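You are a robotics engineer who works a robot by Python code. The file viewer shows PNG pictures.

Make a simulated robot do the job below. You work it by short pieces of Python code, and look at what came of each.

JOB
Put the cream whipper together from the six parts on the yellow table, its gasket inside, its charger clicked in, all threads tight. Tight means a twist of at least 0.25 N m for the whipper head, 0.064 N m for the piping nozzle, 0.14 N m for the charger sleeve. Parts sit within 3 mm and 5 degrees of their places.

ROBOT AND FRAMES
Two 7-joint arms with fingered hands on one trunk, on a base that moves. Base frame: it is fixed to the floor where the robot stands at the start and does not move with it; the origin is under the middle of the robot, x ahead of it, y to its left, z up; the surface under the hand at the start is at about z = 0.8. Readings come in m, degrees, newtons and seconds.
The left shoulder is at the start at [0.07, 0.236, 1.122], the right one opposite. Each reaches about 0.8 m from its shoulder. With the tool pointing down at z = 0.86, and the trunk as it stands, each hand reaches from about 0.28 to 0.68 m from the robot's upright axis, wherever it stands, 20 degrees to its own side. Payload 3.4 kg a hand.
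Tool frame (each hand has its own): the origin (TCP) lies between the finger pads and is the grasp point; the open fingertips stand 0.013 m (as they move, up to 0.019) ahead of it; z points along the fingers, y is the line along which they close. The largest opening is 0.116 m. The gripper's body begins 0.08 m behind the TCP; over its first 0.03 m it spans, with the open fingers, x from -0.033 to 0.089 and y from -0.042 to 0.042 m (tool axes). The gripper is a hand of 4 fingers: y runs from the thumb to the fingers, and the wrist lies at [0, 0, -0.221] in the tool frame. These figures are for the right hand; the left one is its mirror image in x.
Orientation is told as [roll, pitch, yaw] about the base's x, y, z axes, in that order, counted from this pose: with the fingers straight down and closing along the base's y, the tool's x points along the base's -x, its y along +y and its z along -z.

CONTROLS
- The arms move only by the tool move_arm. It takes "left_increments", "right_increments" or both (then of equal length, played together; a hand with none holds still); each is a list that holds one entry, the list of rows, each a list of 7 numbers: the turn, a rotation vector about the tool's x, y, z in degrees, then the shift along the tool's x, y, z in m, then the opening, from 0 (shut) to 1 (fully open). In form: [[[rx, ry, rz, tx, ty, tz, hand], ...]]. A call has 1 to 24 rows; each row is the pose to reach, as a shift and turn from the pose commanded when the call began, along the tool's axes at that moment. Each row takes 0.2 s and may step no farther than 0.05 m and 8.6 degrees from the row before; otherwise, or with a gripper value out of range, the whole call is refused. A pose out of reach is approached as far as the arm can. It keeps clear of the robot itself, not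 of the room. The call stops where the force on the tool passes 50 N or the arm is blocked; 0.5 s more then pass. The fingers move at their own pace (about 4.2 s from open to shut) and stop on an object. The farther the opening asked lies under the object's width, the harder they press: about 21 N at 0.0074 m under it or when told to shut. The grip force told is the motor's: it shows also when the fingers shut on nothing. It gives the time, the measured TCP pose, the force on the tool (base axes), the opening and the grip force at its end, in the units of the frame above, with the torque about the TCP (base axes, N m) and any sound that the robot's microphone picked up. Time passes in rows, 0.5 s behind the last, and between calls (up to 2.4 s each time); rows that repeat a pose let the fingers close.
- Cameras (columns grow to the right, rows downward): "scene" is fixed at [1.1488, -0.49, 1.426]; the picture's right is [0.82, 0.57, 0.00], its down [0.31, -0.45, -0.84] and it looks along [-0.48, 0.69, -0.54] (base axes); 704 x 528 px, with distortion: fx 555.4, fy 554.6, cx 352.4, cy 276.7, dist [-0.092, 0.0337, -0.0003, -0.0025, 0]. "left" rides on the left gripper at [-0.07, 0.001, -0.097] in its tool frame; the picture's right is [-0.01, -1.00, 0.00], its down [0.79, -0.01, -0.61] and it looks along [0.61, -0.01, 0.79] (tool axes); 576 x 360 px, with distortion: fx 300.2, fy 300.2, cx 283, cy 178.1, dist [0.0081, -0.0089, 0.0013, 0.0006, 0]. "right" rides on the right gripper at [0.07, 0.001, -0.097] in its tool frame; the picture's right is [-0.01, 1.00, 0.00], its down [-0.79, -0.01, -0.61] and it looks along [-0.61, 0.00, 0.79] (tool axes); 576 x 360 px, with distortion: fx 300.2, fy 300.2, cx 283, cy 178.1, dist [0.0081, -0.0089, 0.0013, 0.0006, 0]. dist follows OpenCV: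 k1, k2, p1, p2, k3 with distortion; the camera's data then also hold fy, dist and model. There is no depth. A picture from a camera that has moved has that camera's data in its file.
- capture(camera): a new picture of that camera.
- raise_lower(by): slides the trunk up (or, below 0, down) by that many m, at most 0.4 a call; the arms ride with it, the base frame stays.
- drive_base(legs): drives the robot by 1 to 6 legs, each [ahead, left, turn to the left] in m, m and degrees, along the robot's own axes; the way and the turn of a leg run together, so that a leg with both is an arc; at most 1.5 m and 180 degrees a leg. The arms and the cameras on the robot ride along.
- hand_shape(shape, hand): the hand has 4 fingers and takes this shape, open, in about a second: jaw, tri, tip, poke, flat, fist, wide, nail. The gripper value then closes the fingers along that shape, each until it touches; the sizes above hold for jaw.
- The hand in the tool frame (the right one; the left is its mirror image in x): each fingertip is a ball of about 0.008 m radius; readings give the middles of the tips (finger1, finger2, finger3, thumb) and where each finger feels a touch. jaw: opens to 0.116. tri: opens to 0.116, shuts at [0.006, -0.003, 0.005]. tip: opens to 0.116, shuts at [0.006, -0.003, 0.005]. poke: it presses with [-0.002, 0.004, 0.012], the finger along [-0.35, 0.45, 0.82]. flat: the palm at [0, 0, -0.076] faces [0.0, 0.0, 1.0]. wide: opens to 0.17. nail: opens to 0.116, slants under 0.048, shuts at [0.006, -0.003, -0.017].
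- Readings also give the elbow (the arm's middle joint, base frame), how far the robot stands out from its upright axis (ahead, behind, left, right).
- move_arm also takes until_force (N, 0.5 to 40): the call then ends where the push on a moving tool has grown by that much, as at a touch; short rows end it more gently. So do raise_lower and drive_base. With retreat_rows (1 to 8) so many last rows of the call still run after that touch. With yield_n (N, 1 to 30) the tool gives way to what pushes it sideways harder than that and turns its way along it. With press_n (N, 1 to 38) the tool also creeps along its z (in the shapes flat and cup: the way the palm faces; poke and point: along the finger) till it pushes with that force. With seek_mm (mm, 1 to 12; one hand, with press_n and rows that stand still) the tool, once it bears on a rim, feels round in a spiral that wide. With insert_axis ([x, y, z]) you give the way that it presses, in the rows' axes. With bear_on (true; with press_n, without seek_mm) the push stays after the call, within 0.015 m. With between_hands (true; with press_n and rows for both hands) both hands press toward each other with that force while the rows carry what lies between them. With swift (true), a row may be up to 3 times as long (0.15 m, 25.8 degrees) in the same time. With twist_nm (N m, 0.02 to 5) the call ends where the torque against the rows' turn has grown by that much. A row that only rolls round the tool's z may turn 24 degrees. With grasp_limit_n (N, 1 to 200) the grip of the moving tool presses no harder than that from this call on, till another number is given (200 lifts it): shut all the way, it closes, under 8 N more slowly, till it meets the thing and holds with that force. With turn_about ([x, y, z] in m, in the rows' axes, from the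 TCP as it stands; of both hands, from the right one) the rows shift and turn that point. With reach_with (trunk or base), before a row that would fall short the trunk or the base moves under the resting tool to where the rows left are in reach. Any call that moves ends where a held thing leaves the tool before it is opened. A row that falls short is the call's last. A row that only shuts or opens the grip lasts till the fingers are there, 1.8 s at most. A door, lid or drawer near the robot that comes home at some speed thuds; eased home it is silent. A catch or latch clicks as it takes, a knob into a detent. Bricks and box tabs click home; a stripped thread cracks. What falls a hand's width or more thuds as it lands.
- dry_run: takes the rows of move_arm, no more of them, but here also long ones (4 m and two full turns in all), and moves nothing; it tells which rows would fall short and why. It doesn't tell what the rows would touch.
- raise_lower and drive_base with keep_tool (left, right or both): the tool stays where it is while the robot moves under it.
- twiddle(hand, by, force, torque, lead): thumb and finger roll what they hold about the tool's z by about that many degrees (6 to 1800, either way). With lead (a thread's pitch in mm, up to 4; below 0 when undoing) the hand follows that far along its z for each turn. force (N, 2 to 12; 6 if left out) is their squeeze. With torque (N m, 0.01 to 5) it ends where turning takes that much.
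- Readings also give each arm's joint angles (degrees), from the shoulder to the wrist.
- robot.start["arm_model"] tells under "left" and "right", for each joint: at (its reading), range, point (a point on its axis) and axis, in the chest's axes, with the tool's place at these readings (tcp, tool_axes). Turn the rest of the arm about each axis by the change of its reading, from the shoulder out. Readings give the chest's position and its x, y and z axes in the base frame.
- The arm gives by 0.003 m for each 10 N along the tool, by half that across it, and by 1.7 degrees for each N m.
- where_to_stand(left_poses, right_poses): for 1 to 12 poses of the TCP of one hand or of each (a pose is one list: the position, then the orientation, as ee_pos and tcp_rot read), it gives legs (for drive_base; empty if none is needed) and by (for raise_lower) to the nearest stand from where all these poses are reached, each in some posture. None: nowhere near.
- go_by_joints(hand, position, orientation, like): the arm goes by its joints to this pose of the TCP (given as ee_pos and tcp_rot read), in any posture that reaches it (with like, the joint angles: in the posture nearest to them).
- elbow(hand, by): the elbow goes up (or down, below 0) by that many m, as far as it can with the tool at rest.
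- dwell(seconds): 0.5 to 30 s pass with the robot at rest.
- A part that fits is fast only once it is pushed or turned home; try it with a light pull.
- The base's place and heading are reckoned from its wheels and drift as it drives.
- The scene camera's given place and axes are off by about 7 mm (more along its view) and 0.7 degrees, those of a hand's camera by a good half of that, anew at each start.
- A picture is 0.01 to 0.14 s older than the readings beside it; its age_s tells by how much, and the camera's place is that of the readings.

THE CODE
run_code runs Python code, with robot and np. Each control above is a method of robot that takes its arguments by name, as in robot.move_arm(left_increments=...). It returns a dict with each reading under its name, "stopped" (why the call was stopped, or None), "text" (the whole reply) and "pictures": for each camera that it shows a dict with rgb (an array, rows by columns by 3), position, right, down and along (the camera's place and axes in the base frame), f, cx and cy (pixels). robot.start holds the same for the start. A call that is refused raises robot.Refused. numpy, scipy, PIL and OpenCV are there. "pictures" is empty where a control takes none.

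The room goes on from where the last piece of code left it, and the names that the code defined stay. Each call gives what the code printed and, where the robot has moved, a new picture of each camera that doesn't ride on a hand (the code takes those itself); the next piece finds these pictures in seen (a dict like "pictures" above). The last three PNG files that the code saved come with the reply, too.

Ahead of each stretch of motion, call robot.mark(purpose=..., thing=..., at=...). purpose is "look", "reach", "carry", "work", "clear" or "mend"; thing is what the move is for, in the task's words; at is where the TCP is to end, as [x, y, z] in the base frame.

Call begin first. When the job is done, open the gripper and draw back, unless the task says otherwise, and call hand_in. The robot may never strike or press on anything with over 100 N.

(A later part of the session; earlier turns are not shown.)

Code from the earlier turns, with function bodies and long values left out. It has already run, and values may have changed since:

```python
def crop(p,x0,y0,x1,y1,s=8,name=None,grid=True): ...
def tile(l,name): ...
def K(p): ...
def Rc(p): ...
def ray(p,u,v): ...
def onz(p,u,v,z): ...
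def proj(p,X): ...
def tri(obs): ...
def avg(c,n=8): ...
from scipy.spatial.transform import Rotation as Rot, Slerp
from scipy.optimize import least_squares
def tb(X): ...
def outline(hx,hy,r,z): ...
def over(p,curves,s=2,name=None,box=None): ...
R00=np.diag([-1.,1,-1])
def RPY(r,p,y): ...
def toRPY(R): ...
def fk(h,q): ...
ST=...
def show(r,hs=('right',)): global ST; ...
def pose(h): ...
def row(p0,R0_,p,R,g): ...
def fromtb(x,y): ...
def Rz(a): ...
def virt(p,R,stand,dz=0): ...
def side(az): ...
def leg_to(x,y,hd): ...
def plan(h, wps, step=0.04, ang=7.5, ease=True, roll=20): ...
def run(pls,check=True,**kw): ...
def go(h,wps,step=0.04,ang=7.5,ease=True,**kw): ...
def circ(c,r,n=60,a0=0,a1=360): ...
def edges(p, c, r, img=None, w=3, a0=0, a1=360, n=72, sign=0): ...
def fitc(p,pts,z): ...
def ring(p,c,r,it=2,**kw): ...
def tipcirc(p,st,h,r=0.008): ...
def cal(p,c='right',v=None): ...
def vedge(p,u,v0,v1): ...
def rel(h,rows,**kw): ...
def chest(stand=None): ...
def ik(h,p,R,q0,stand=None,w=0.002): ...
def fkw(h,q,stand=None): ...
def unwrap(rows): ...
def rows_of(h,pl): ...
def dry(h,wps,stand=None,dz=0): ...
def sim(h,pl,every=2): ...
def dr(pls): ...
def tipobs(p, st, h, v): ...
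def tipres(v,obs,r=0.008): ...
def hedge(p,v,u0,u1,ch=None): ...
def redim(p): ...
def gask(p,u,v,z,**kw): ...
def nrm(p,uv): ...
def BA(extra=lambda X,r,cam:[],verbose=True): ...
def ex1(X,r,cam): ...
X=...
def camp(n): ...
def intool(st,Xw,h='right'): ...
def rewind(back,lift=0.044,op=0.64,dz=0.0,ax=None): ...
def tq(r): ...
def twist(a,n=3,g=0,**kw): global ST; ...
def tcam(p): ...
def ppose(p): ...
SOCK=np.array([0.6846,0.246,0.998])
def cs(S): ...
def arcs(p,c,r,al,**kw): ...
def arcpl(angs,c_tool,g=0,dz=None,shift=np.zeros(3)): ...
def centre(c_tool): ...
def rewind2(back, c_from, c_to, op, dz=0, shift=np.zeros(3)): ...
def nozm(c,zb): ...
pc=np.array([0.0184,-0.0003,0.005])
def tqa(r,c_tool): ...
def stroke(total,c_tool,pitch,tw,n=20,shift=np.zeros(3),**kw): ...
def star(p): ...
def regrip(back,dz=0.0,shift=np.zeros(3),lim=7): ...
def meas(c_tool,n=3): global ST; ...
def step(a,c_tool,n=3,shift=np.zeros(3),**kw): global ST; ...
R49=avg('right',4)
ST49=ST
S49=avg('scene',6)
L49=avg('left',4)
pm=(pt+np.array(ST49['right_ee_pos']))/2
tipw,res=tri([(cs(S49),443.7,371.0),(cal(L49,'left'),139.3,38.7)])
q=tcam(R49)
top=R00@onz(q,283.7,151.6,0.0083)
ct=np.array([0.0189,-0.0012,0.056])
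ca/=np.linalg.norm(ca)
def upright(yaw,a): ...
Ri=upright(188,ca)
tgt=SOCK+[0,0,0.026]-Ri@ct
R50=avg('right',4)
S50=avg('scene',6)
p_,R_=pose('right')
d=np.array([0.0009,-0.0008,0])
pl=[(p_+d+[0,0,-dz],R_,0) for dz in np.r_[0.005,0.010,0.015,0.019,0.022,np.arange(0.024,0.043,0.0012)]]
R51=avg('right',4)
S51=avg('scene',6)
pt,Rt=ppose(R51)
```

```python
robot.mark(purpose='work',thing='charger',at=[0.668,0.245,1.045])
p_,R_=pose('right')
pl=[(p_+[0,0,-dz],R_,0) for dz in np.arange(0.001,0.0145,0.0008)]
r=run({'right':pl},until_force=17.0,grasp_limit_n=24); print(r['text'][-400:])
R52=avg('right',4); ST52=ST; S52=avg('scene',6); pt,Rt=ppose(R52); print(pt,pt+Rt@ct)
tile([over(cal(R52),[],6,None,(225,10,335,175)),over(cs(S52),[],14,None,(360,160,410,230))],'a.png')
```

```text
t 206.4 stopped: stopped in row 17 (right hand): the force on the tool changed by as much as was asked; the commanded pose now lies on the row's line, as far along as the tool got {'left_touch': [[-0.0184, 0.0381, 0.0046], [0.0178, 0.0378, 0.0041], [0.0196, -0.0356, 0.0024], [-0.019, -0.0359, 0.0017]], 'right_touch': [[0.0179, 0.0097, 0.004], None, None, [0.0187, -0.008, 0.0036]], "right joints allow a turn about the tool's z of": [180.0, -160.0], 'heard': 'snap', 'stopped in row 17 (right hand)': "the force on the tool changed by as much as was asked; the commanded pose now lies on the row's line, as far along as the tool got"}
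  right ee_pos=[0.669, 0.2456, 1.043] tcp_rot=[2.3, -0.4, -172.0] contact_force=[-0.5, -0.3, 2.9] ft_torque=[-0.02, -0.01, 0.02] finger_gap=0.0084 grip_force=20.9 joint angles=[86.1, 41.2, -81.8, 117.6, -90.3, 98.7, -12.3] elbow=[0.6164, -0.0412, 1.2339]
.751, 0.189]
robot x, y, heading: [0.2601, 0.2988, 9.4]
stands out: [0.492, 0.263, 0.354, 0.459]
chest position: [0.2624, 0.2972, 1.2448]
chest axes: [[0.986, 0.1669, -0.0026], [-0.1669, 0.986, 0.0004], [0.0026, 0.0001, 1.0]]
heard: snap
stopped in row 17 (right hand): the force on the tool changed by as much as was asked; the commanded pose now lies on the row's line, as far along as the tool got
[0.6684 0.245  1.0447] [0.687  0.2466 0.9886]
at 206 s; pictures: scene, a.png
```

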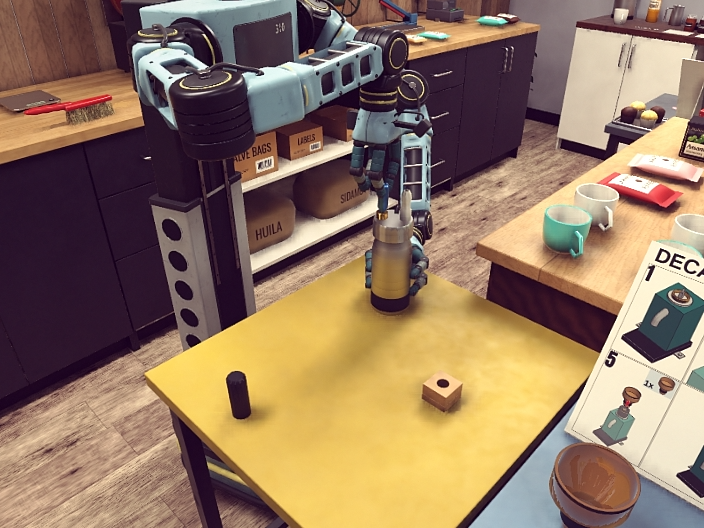

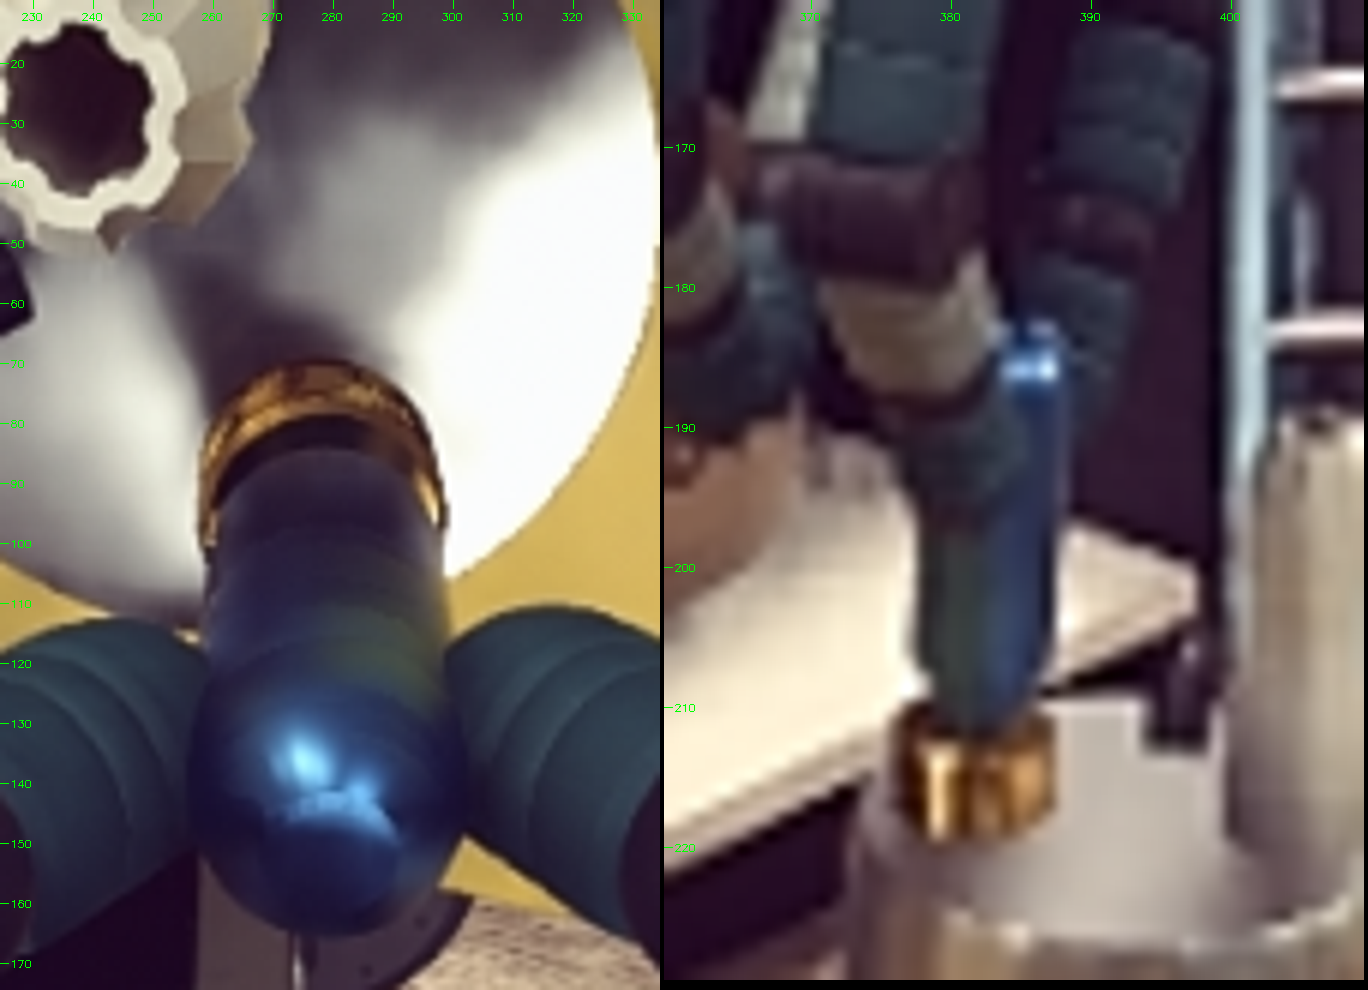

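```python
p_,R_=pose('right')
r=run({'right':[(p_+[0,0,dz],R_,0) for dz in (0.0008,0.0016,0.0023)]}); print(r['left_contact_force'])
S53=avg('scene',6); tile([over(cs(S52),[],12,None,(360,170,410,230)),over(cs(S53),[],12,None,(360,170,410,230))],'a.png')
print(X['slv'], onz(camp('R13'),185.8,82.3,0.8748))
c=X['slv']; cv_=[circ([c[0],c[1],0.8],0.0135),circ([c[0],c[1],0.872],0.0135),circ([c[0],c[1],c[2]],0.0108)]
tile([over(camp('R13'),cv_,8,None,(165,40,225,100)),over(camp('R14'),cv_,6,None,(320,245,390,350)),over(camp('S'),cv_,9,None,(215,360,265,430))],'b.png')
```

```text
t 207.3 stopped: None {'left_touch': [[-0.0193, 0.0378, 0.004], [0.0189, 0.038, 0.0047], [0.018, -0.0352, 0.0018], [-0.0186, -0.036, 0.0008]], 'right_touch': [[0.0182, 0.0096, 0.0037], None, None, [0.0177, -0.0089, 0.0041]], "right joints allow a turn about the tool's z of": [180.0, -160.0]}
  right ee_pos=[0.6688, 0.2455, 1.0454] tcp_rot=[2.2, -1.2, -172.0] contact_force=[0.1, -0.3, -0.3] ft_torque=[0.0, -0.03, -0.05] finger_gap=0.0083 grip_force=21.1 joint angles=[86.0, 41.1, -81.6, 117.1, -89.5, 98.9, -12.6] elbow=[0.6153, -0.0428, 1.2328]
[-0.6, 0.1, 0.1]
[ 0.6632 -0.1111  0.8748] [ 0.6633 -0.1115  0.8748]
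at 207 s; pictures: scene, a.png, b.png
```

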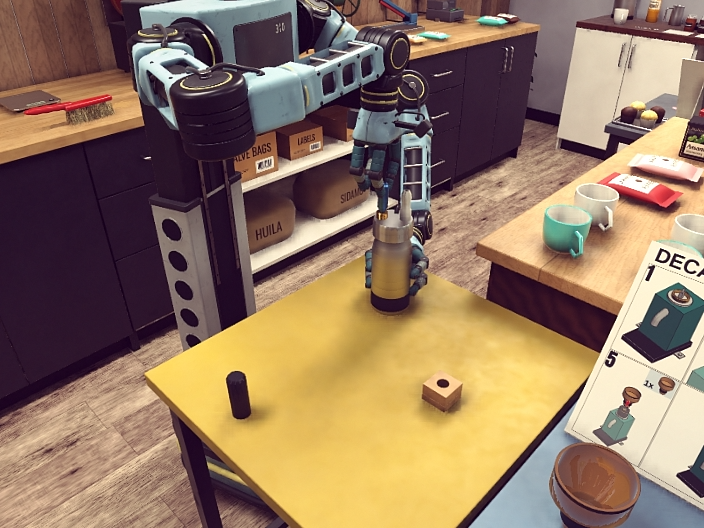

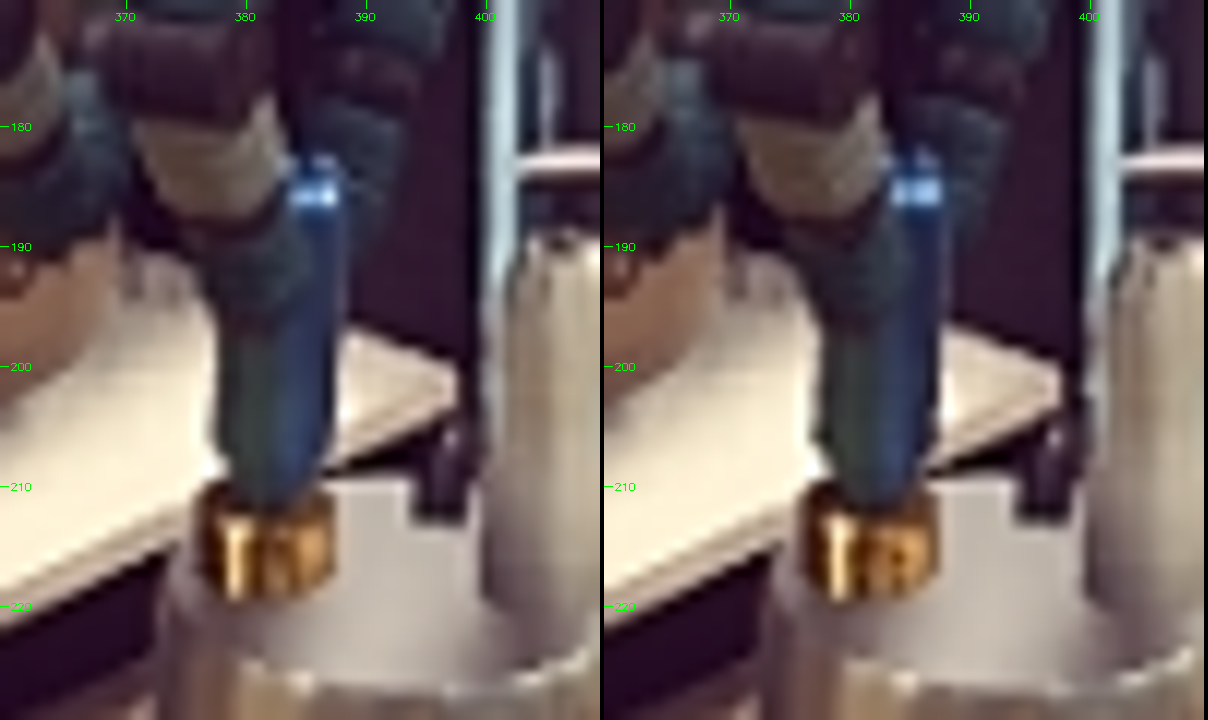

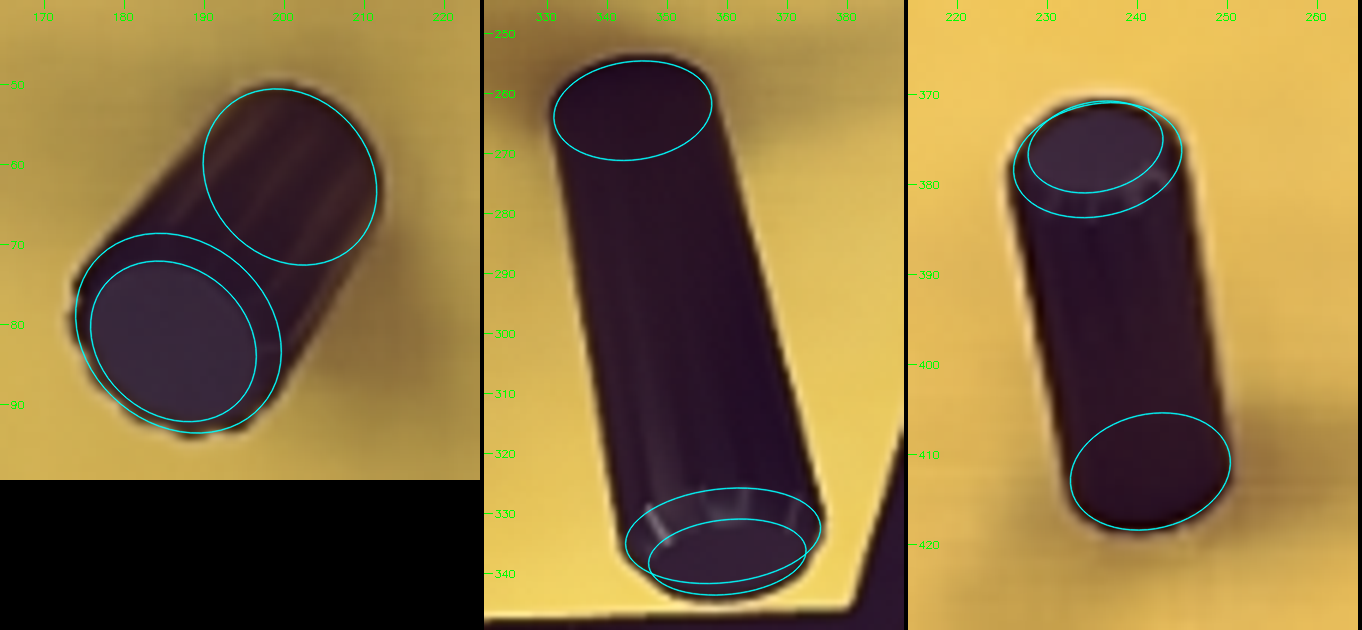

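```python
p_,R_=pose('right')
r=run({'right':[(p_+[0,0,dz],R_,0) for dz in (0.0008,0.0016,0.0016,0.0016)]}); print(r['left_contact_force'])
S54=avg('scene',6); tile([over(cs(S52),[],12,None,(360,170,410,230)),over(cs(S54),[],12,None,(360,170,410,230))],'a.png')
```

```text
t 208.4 stopped: None {'left_mean force': [-0.35, 0.19, -0.34], 'left_touch': [[-0.0195, 0.0383, 0.0039], [0.0192, 0.0367, 0.0043], [0.0194, -0.0359, 0.0018], [-0.0191, -0.0365, 0.0008]], 'right_mean force': [0.35, -0.14, -3.55], 'right_touch': [[0.0191, 0.0084, 0.0041], None, None, [0.0191, -0.0081, 0.0042]], "right joints allow a turn about the tool's z of": [180.0, -160.0]}
  right ee_pos=[0.6689, 0.2473, 1.045] tcp_rot=[2.1, -1.3, -171.9] contact_force=[0.1, 0.5, -3.3] ft_torque=[0.03, 0.08, 0.04] finger_gap=0.0083 grip_force=21.2 joint angles=[86.1, 41.1, -81.5, 117.1, -89.3, 99.0, -12.7] elbow=[0.6153, -0.0428, 1.2328]
[0.3, 0.7, -0.7]
at 208 s; pictures: scene, a.png
```

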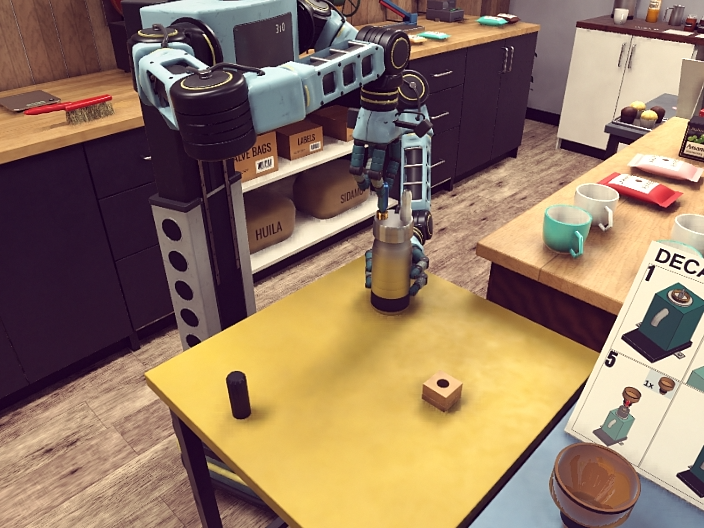

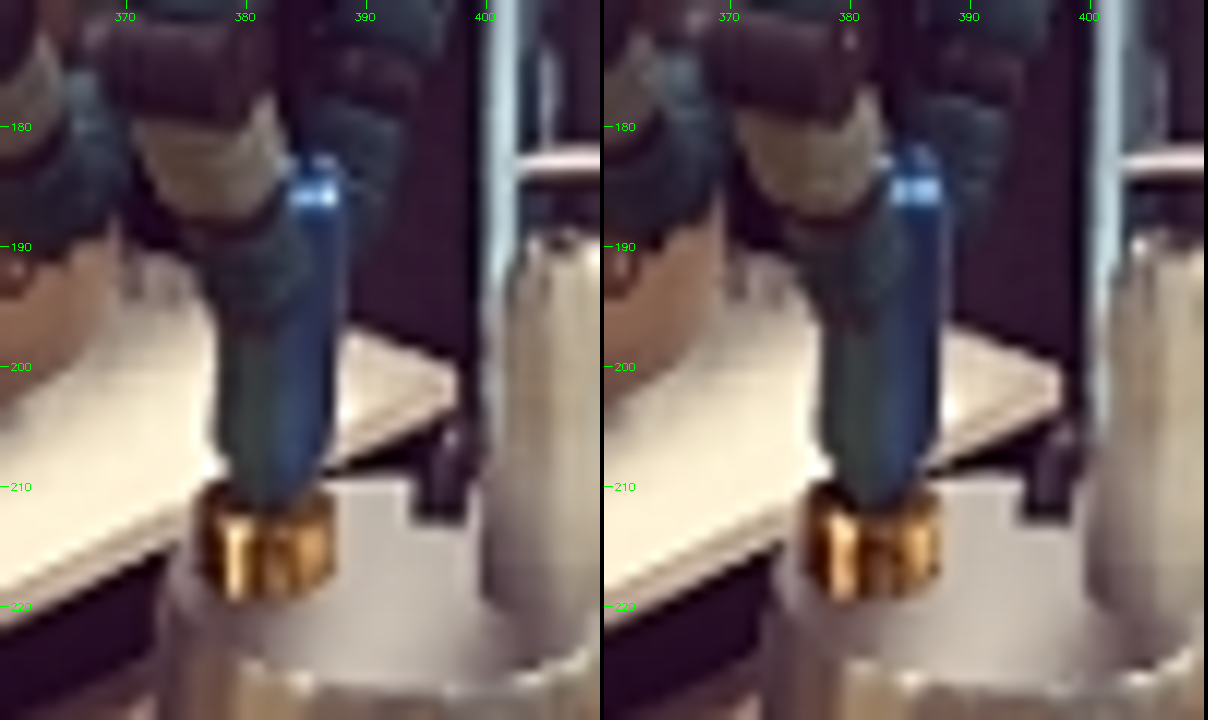

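```python
p_,R_=pose('right')
robot.mark(purpose='clear',thing='charger',at=[float(p_[0]),float(p_[1]),1.09])
r=run({'right':[(p_-[0,0,0.001],R_,0.25),(p_+[0,0,0.018],upright(189,(ca+[0,0,1])/2),0.29),(p_+[-0.002,-0.004,0.045],RPY(0,0,192),0.33)]})
R55=avg('right',4); ST55=ST; S55=avg('scene',6)
SL=np.array([0.6634,-0.1113]); Rsl=RPY(0,0,262); tgt=np.r_[SL,0.90]-Rsl@pc
robot.mark(purpose='reach',thing='charger sleeve',at=[float(tgt[0]),float(tgt[1]),0.872])
r=go('right',[([0.665,0.08,1.05],RPY(0,0,226),0.36),(tgt+[0,0.02,0.055],RPY(0,0,256),0.36),(tgt,Rsl,0.36)])
R56=avg('right',4); ST56=ST; S56=avg('scene',6)
tile([over(cal(R55),[circ(SOCK,0.0103),circ([*SOCK[:2],1.053],0.004)],6,None,(215,0,335,140)),over(cs(S55),[],12,None,(360,170,420,240))],'a.png')
over(cal(R56),[circ([*SL,0.8],0.0138),circ([*SL,0.8748],0.0108)],5,'b.png',(190,0,370,180))
```

```text
t 210.2 stopped: None {'left_touch': [[-0.0188, 0.0379, 0.0044], [0.0194, 0.0373, 0.004], [0.0194, -0.0363, 0.0019], [-0.0194, -0.0352, 0.0009]], "right joints allow a turn about the tool's z of": [190.0, -150.0]}
  right ee_pos=[0.6652, 0.2436, 1.0919] tcp_rot=[0.3, 0.1, -168.3] contact_force=[-0.1, 0.1, 0.4] ft_torque=[0.01, -0.02, -0.01] finger_gap=0.0383 grip_force=0.1 joint angles=[89.7, 42.7, -76.7, 118.5, -84.2, 101.9, -15.8] elbow=[0.6115, -0.0488, 1.25]
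t 213.8 stopped: None {'left_touch': [[-0.0185, 0.0383, 0.0038], [0.0187, 0.0374, 0.0041], [0.0186, -0.0365, 0.0011], [-0.019, -0.0365, 0.0013]], "right joints allow a turn about the tool's z of": [320.0, -20.0]}
  right ee_pos=[0.6629, -0.1317, 0.9018] tcp_rot=[0.1, 0.0, -98.0] contact_force=[-0.1, -0.1, 0.2] ft_torque=[-0.01, 0.02, 0.0] finger_gap=0.0412 grip_force=0.0 joint angles=[67.1, 100.7, -92.1, 110.3, -95.0, 65.3, -151.9] elbow=[0.3921, -0.198, 1.2508]
at 214 s; pictures: scene, a.png, b.png
```

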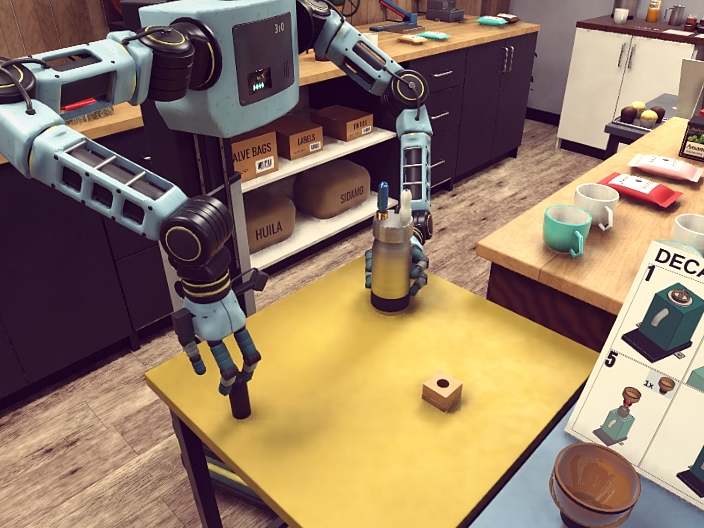

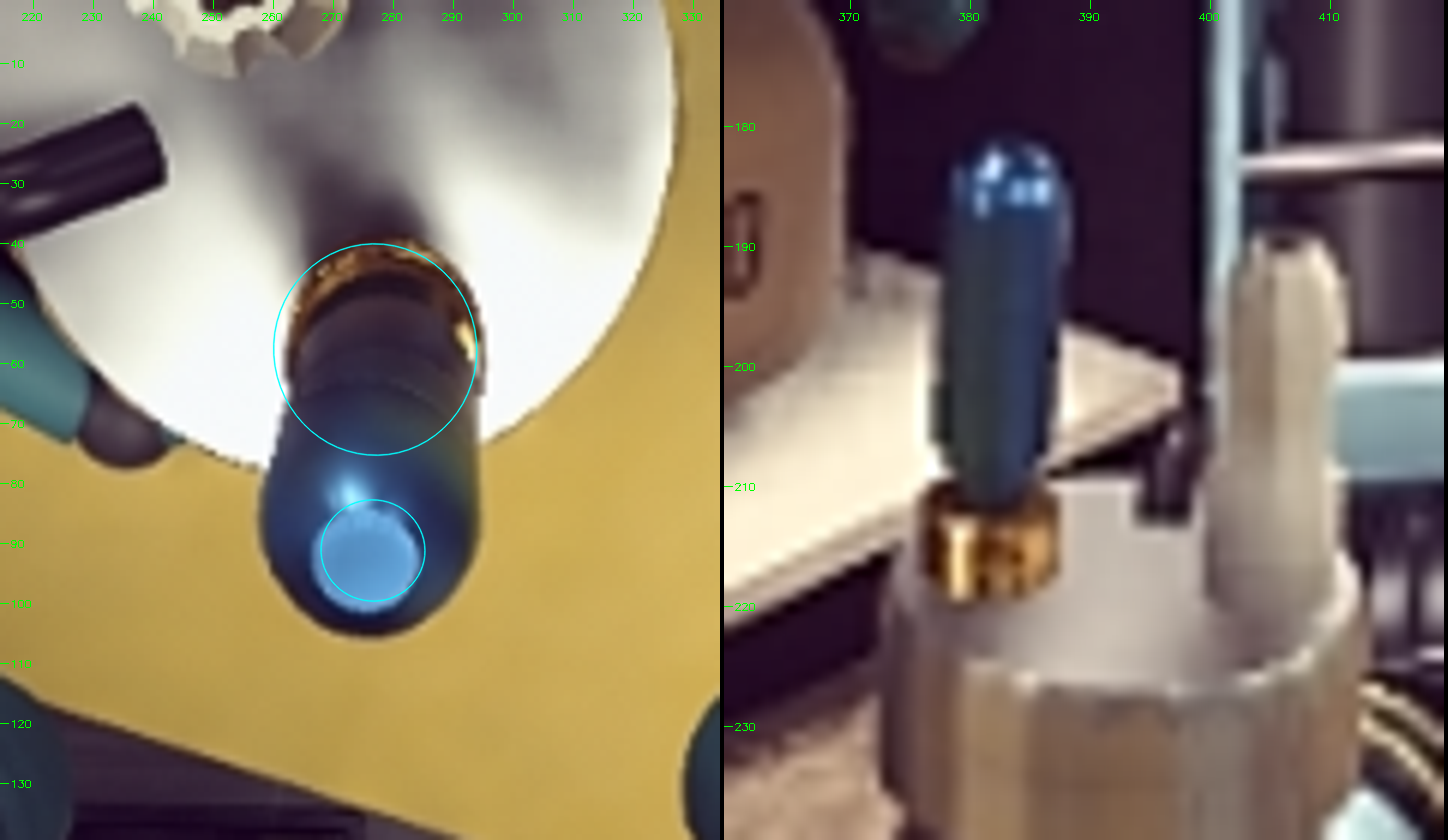

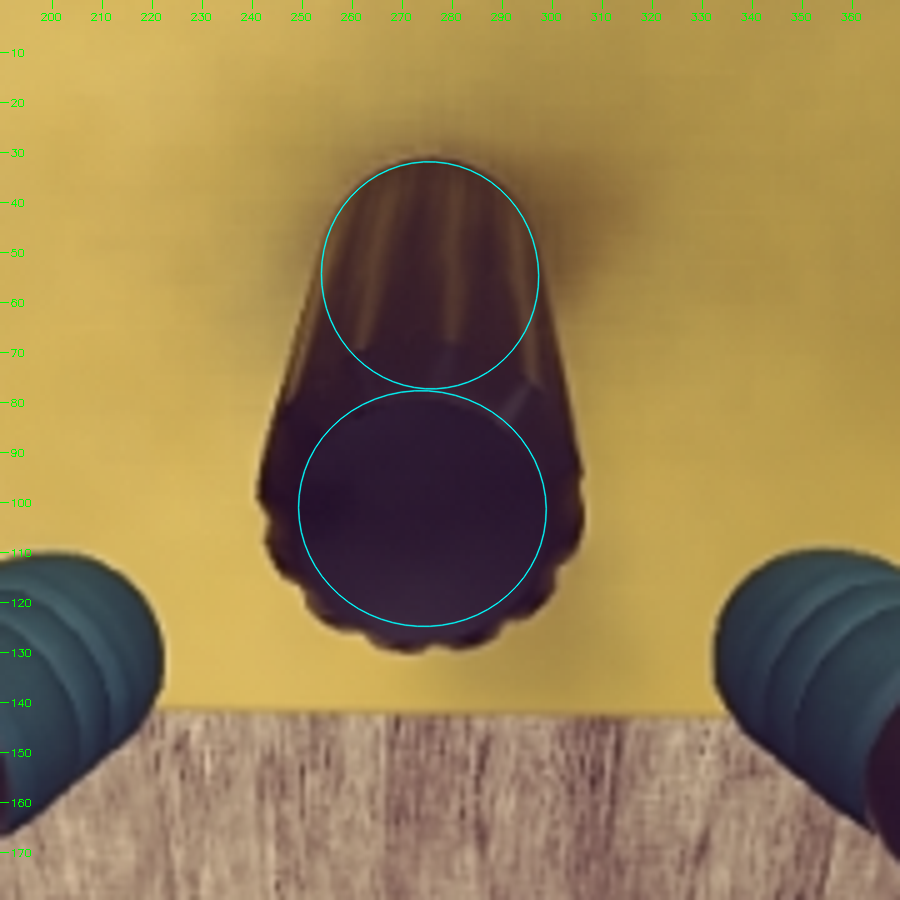

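```python
pt,Rt=ppose(R56); p_,R_=pose('right'); print(pt,p_)
SL=np.array([0.6632,-0.1111]); tgt=np.r_[SL,0.866]-Rsl@pc+np.r_[(p_-pt)[:2],0.5*(p_-pt)[2]]
r=go('right',[(tgt+[0,0,0.014],Rsl,0.33),(tgt,Rsl,0.30)],step=0.013)
R57=avg('right',4); ST57=ST; S57=avg('scene',6); q=tcam(R57); zt=(ppose(R57)[0][2]+ST['right_ee_pos'][2])/2; print(ppose(R57)[0],toRPY(ppose(R57)[1]))
c=R00@pc
def slm(c,zb): return [circ([c[0],c[1],zb+h_],r_) for h_,r_ in ((0,0.0140),(0.0715,0.0143),(0.0748,0.0108))]
def bright(p,g=0.6): q=dict(p); q['rgb']=(255*(p['rgb']/255.)**g).astype(np.uint8); return q
over(bright(q),slm(c,0.8-zt),6,'a.png',(205,35,355,185))
```

```text
[ 0.6626 -0.1318  0.9024] [ 0.6629 -0.1317  0.9018]
t 215.0 stopped: None {'left_touch': [[-0.0186, 0.0384, 0.0034], [0.0188, 0.0383, 0.0041], [0.0184, -0.0357, 0.0025], [-0.0181, -0.0356, 0.0013]], "right joints allow a turn about the tool's z of": [320.0, -20.0]}
  right ee_pos=[0.6609, -0.1298, 0.8722] tcp_rot=[-0.1, 0.0, -98.0] contact_force=[-0.6, -0.6, -0.5] ft_torque=[0.0, 0.02, -0.01] finger_gap=0.0335 grip_force=0.1 joint angles=[64.5, 98.1, -94.4, 108.1, -96.4, 60.6, -150.9] elbow=[0.4035, -0.1977, 1.248]
[ 0.6604 -0.1308  0.8727] [  0.0462   0.0026 -97.9161]
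at 215 s; pictures: scene, a.png
```

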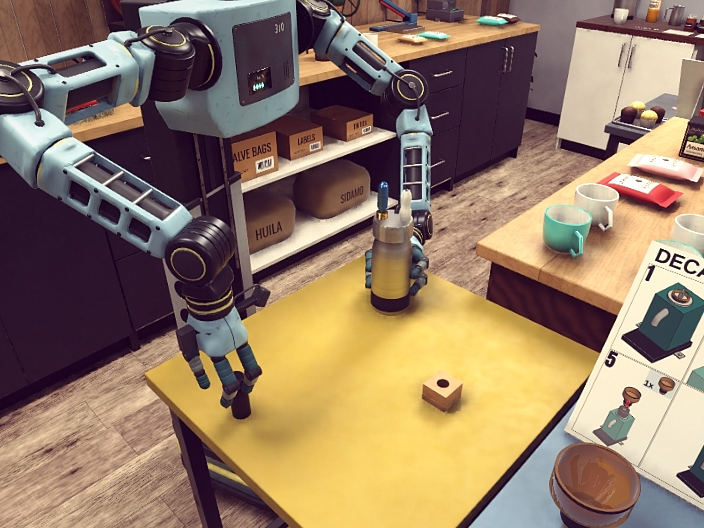

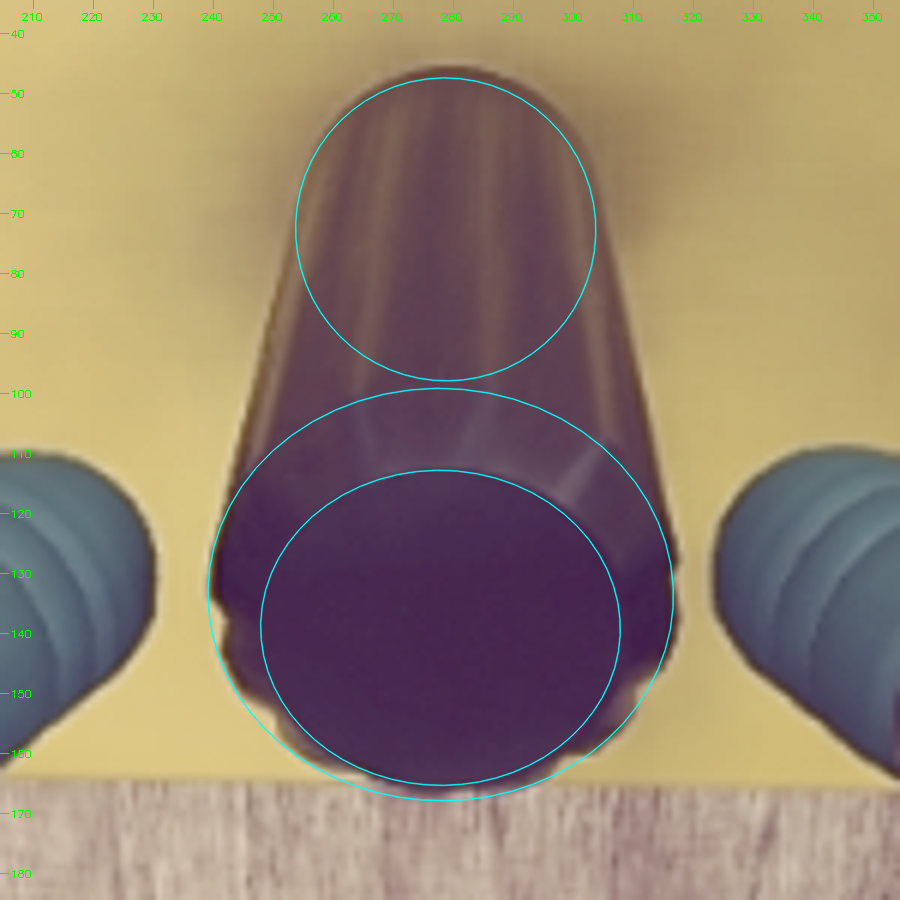

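```python
r=rel('right',[[0,0,0,0.0004,0.0005,0.0012,0.28]]+[[0,0,0,0.0004,0.0005,0.0012,0.0]]*2,grasp_limit_n=10)
R58=avg('right',3); ST58=ST; zg=(ppose(R58)[0][2]+ST['right_ee_pos'][2])/2; print(zg)
assert r['right_grip_force']>5
sb=np.array([0.0184,-0.0003,zg-0.8]); Ro=RPY(0,0,326); tgt=np.array([0.6845,0.2463,1.072])-Ro@sb; print(tgt)
robot.mark(purpose='carry',thing='charger sleeve',at=[float(tgt[0]),float(tgt[1]),1.063])
p_,R_=pose('right')
r=go('right',[(p_+[0.001,0.008,0.06],RPY(0,0,266),0),([0.68,0.08,1.10],RPY(0,0,298),0),(tgt+[-0.003,-0.04,0.005],RPY(0,0,321),0),(tgt,Ro,0)],step=0.028)
R59=avg('right',4); ST59=ST; S59=avg('scene',8); pt,Rt=ppose(R59); print(pt,pt+Rt@sb)
c=R00@pc
tile([over(bright(tcam(R58)),slm(c,-sb[2]),5,None,(215,5,345,185)),over(bright(tcam(R59)),slm(c,-sb[2]),5,None,(215,5,345,185))],'a.png')
tile([over(bright(cal(R59)),[circ([0.703,0.2548,0.9875],0.0342),circ(SOCK,0.0103),circ([0.722,0.2642,1.0437],0.0052)],4,None,(215,0,395,185)),over(bright(cs(S59),0.5),[],9,None,(355,125,415,230))],'b.png')
```

```text
t 217.6 stopped: None {'left_mean force': [0.0, 1.06, 0.0], 'left_touch': [[-0.0189, 0.0382, 0.0047], [0.0189, 0.0375, 0.0038], [0.0182, -0.0359, 0.002], [-0.0183, -0.0358, 0.0013]], 'right_mean force': [-0.01, 0.07, 0.1], 'right_touch': [[0.0174, 0.016, 0.0052], None, None, [0.0175, -0.014, 0.0034]], "right joints allow a turn about the tool's z of": [320.0, -20.0]}
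  right ee_pos=[0.6631, -0.1276, 0.8744] tcp_rot=[0.0, 0.0, -98.0] contact_force=[0.1, 0.4, -0.4] ft_torque=[0.02, 0.0, -0.01] finger_gap=0.0157 grip_force=8.7 joint angles=[64.5, 97.9, -94.4, 108.0, -96.5, 60.6, -150.8] elbow=[0.4051, -0.1967, 1.2461]
0.8738514367515686
[0.6999 0.2363 1.1459]
t 222.7 stopped: None {'left_touch': [[-0.0191, 0.0384, 0.0046], [0.0184, 0.0376, 0.004], [0.0188, -0.0362, 0.0017], [-0.0191, -0.0348, 0.0012]], 'right_touch': [[0.0174, 0.0159, 0.0048], None, None, [0.0174, -0.0147, 0.0035]], "right joints allow a turn about the tool's z of": [330.0, -10.0]}
  right ee_pos=[0.698, 0.2359, 1.1442] tcp_rot=[0.2, -0.1, -33.8] contact_force=[0.0, 0.3, 0.0] ft_torque=[-0.01, 0.02, 0.02] finger_gap=0.0158 grip_force=10.5 joint angles=[95.7, 41.1, -74.6, 108.9, -79.7, 106.5, -156.7] elbow=[0.6111, -0.0421, 1.2765]
[0.6979 0.2353 1.1434] [0.6826 0.2453 1.0695]
at 223 s; pictures: scene, a.png, b.png
```

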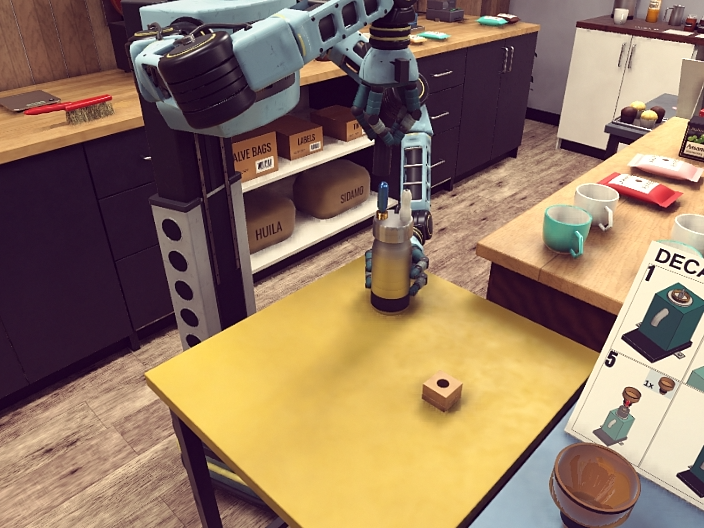

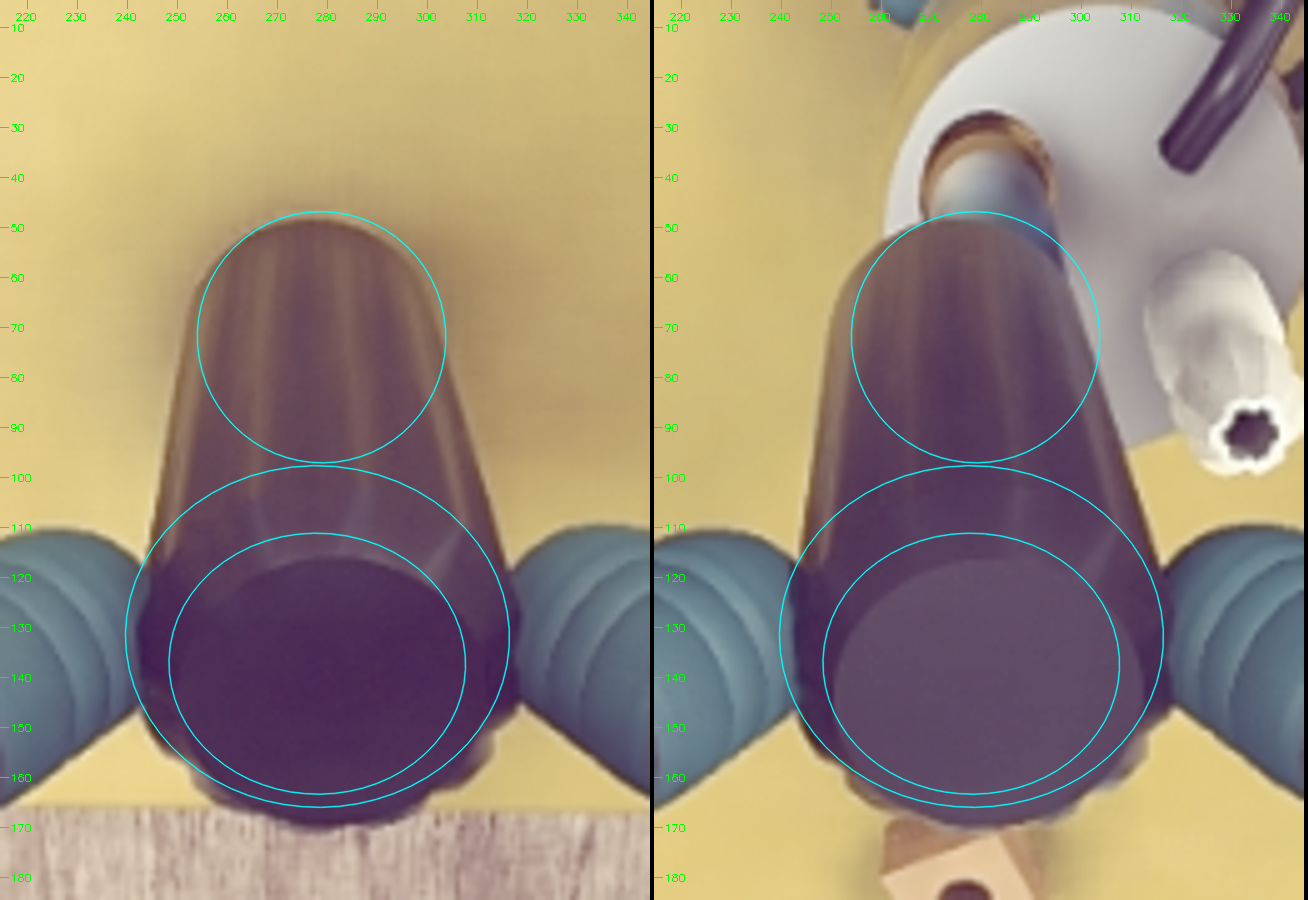

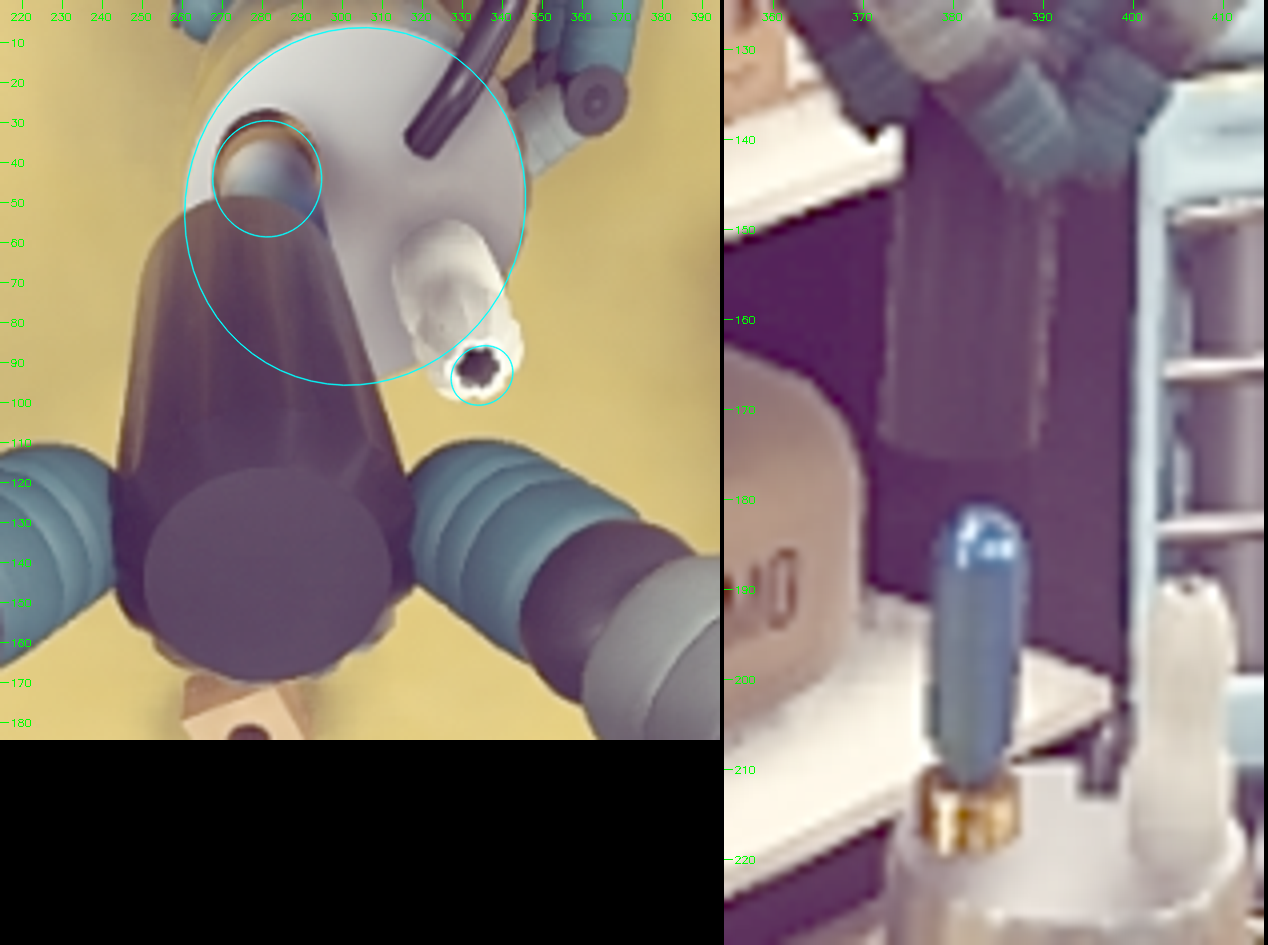

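```python
q=tcam(R59); zb=0.0718
ft,et=ring(q,onz(q,281.4,143.5,0.0748-zb),0.011,w=2,it=2); print('top',R00@np.r_[ft[:2],0.0748-zb],ft[2:])
cb=onz(q,274.7,73.5,-zb)
eb=edges(q,cb,0.0141,a0=180-65,a1=180+65,n=30,w=3,sign=1); Xb=np.array([onz(q,u,v,-zb)[:2] for u,v in eb]); s=least_squares(lambda a:np.linalg.norm(Xb-a,axis=1)-0.0141,cb[:2],loss='soft_l1',f_scale=0.0002); print('bottom',R00@np.r_[s.x,-zb],fitc(q,eb,-zb))
q7=tcam(R57); z7=0.8725
f7,_=ring(q7,onz(q7,278.5,139,0.8748-z7),0.011,w=2,it=2,a0=120,a1=240); eb7=edges(q7,onz(q7,280,71,0.8-z7),0.0141,a0=180-65,a1=180+65,n=30,w=3,sign=1); print('ref',f7,fitc(q7,eb7,0.8-z7))
stp=R00@np.r_[ft[:2],0.0748-zb]; sb=R00@np.r_[s.x,-zb]; sa=(sb-stp)/np.linalg.norm(sb-stp); print(sa)
p=cal(R59); f,e59=ring(p,[0.703,0.2548,0.9875],0.0342,img=R59['rgb'][...,2],sign=-1,w=3,it=2,a0=125,a1=235); print('head',f)
print('sleeve bottom',pt+Rt@sb,proj(cs(S59),pt+Rt@sb),'charger top',onz(cal(R55),275.4,92.7,1.053),ppose(R55)[0]-ST55['right_ee_pos'],proj(cs(S59),[0.6845,0.2465,1.053]))
```

```text
top [ 0.0169  0.001  -0.003 ] [0.0112 0.0001]
bottom [ 0.0183 -0.002   0.0718] [-0.0172 -0.0019  0.0151  0.0001]
ref [-0.0181 -0.0001  0.0112  0.    ] [-0.019   0.0003  0.0143  0.    ]
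[ 0.0187 -0.0392  0.9991]
head [0.7025 0.2551 0.0341 0.    ]
sleeve bottom [0.6817 0.2439 1.0715] [[380.7394 173.3706]] charger top [0.6838 0.2464 1.053 ] [-0.0016 -0.0028 -0.0011] [[382.7247 183.4532]]
at 223 s; pictures: none, as the robot has not moved
```

```python
p_,R_=pose('right'); b0=p_+R_@sb; b1=b0+[0.0029,0.0033,0]; Ru=upright(326,sa); print(toRPY(Ru))
Rhalf=Slerp([0,1],Rot.from_matrix([R_,Ru]))(0.6).as_matrix()
pl=[(b0+0.6*(b1-b0)-[0,0,0.002]-Rhalf@sb,Rhalf,0)]+[(b1-[0,0,dz]-Ru@sb,Ru,0) for dz in np.r_[0.005,0.009,np.arange(0.013,0.066,0.004)]]
r=run({'right':pl},until_force=3.0)
R60=avg('right',4); ST60=ST; S60=avg('scene',8); pt,Rt=ppose(R60); print(pt,pt+Rt@sb)
tile([over(bright(cal(R60)),[circ([0.703,0.2548,0.9875],0.0342),circ(pt+Rt@sb,0.0141),circ([0.722,0.2642,1.0437],0.0052)],4,None,(215,0,395,185)),over(bright(cs(S60),0.5),[],10,None,(355,150,415,230))],'b.png')
```

```text
[  2.2491  -1.0685 -34.021 ]
t 226.6 stopped: None {'left_touch': [[-0.0188, 0.0383, 0.0038], [0.02, 0.0381, 0.0045], [0.0189, -0.036, 0.0017], [-0.0188, -0.0355, 0.0009]], 'right_touch': [[0.0177, 0.0149, 0.0053], None, None, [0.0183, -0.0144, 0.0039]], "right joints allow a turn about the tool's z of": [330.0, -10.0]}
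  right ee_pos=[0.6983, 0.2372, 1.0799] tcp_rot=[2.1, -0.9, -33.7] contact_force=[0.0, -1.0, 0.0] ft_torque=[0.0, 0.0, 0.01] finger_gap=0.0167 grip_force=10.1 joint angles=[88.8, 44.4, -78.2, 114.7, -88.0, 98.7, -156.3] elbow=[0.609, -0.0573, 1.2448]
[0.6985 0.2361 1.0808] [0.6846 0.2463 1.0087]
at 227 s; pictures: scene, b.png
```

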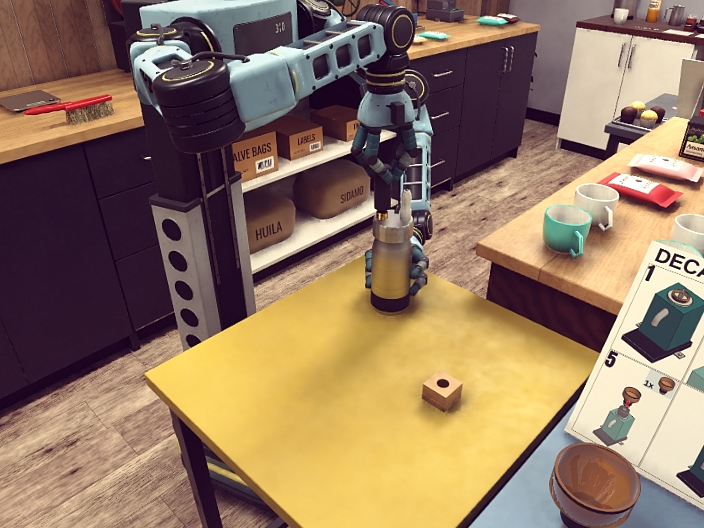

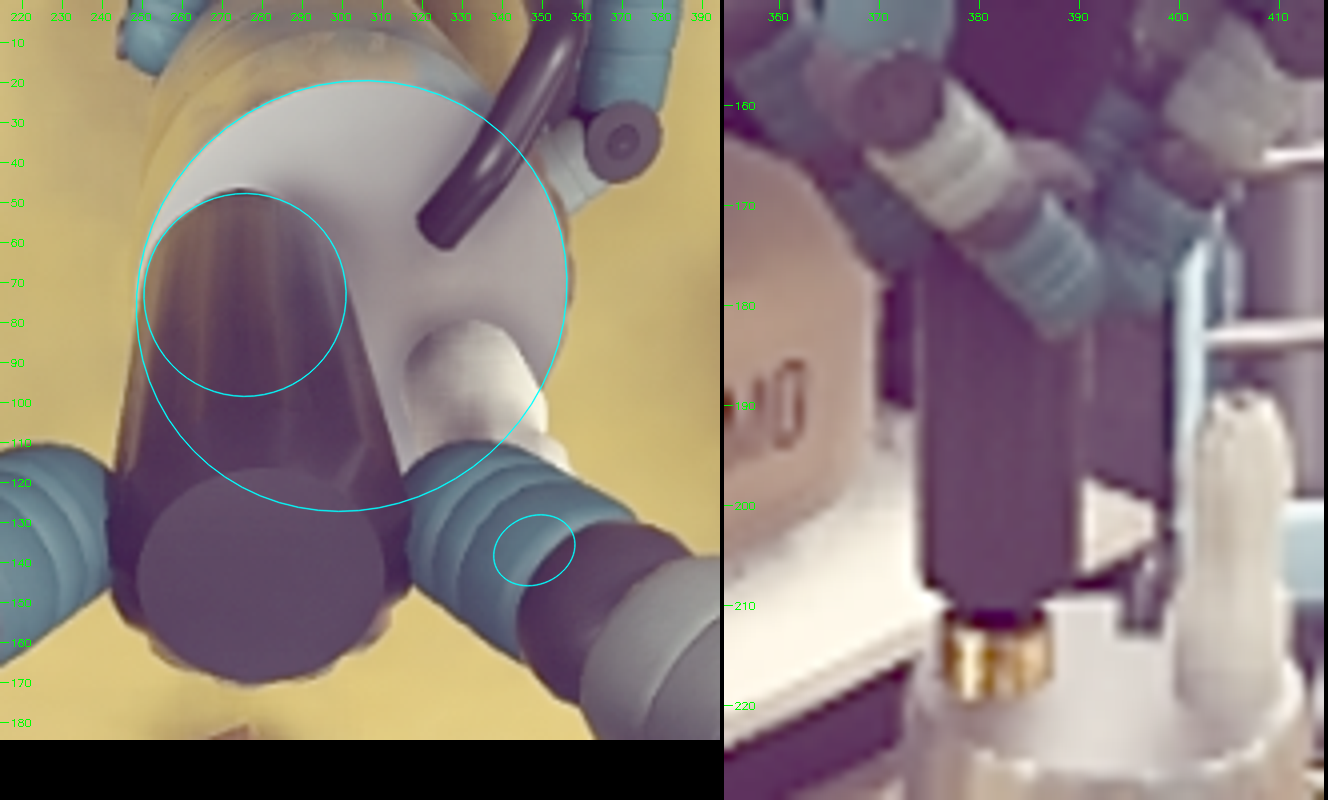

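```python
p_,R_=pose('right'); d=np.array([-0.0001,-0.0004,0])
pl=[(p_+d+[0,0,-dz],R_,0) for dz in np.r_[0.003,0.006,np.arange(0.008,0.0235,0.0011)]]
r=run({'right':pl},until_force=2.5); print(r['right_fingertips'])
R61=avg('right',4); ST61=ST; S61=avg('scene',8); pt,Rt=ppose(R61); print(pt,pt+Rt@sb)
def sltop(p):
    q=tcam(p); ft,et=ring(q,onz(q,279.5,142,0.003),0.0112,w=5,it=3,a0=90,a1=270); return R00@np.r_[ft[:2],0.003],ft[2:]
print(sltop(R61))
tile([over(bright(cal(R61)),[circ([0.703,0.2548,0.9875],0.0342),circ(pt+Rt@sb,0.0141),circ([0.722,0.2642,1.0437],0.0052)],4,None,(215,0,395,185)),over(bright(cs(S61),0.5),[],10,None,(355,150,415,230))],'b.png')
```

```text
t 229.2 stopped: stopped in row 11 (right hand): the force on the tool changed by as much as was asked; the commanded pose now lies on the row's line, as far along as the tool got {'left_touch': [[-0.0184, 0.0377, 0.0042], [0.0189, 0.0371, 0.004], [0.0184, -0.0359, 0.0023], [-0.0189, -0.0353, 0.0011]], 'right_touch': [[0.0179, 0.0152, 0.0054], None, None, [0.0174, -0.0147, 0.0038]], "right joints allow a turn about the tool's z of": [330.0, -10.0], 'stopped in row 11 (right hand)': "the force on the tool changed by as much as was asked; the commanded pose now lies on the row's line, as far along as the tool got"}
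  right ee_pos=[0.6985, 0.2363, 1.0659] tcp_rot=[2.0, -0.8, -33.9] contact_force=[1.5, 0.8, 0.5] ft_torque=[-0.02, 0.01, -0.01] finger_gap=0.0166 grip_force=10.0 joint angles=[87.3, 44.7, -79.1, 115.2, -89.7, 97.4, -156.4] elbow=[0.6044, -0.0597, 1.2416]
[[0.0186, 0.0205, 0.0047], [-0.0188, 0.0046, 0.0026], [-0.0191, -0.0069, 0.003], [0.0192, -0.0207, 0.004]]
[0.6977 0.236  1.0658] [0.6837 0.2461 0.9937]
(array([ 0.0164,  0.    , -0.003 ]), array([0.0112, 0.0001]))
at 229 s; pictures: scene, b.png
```

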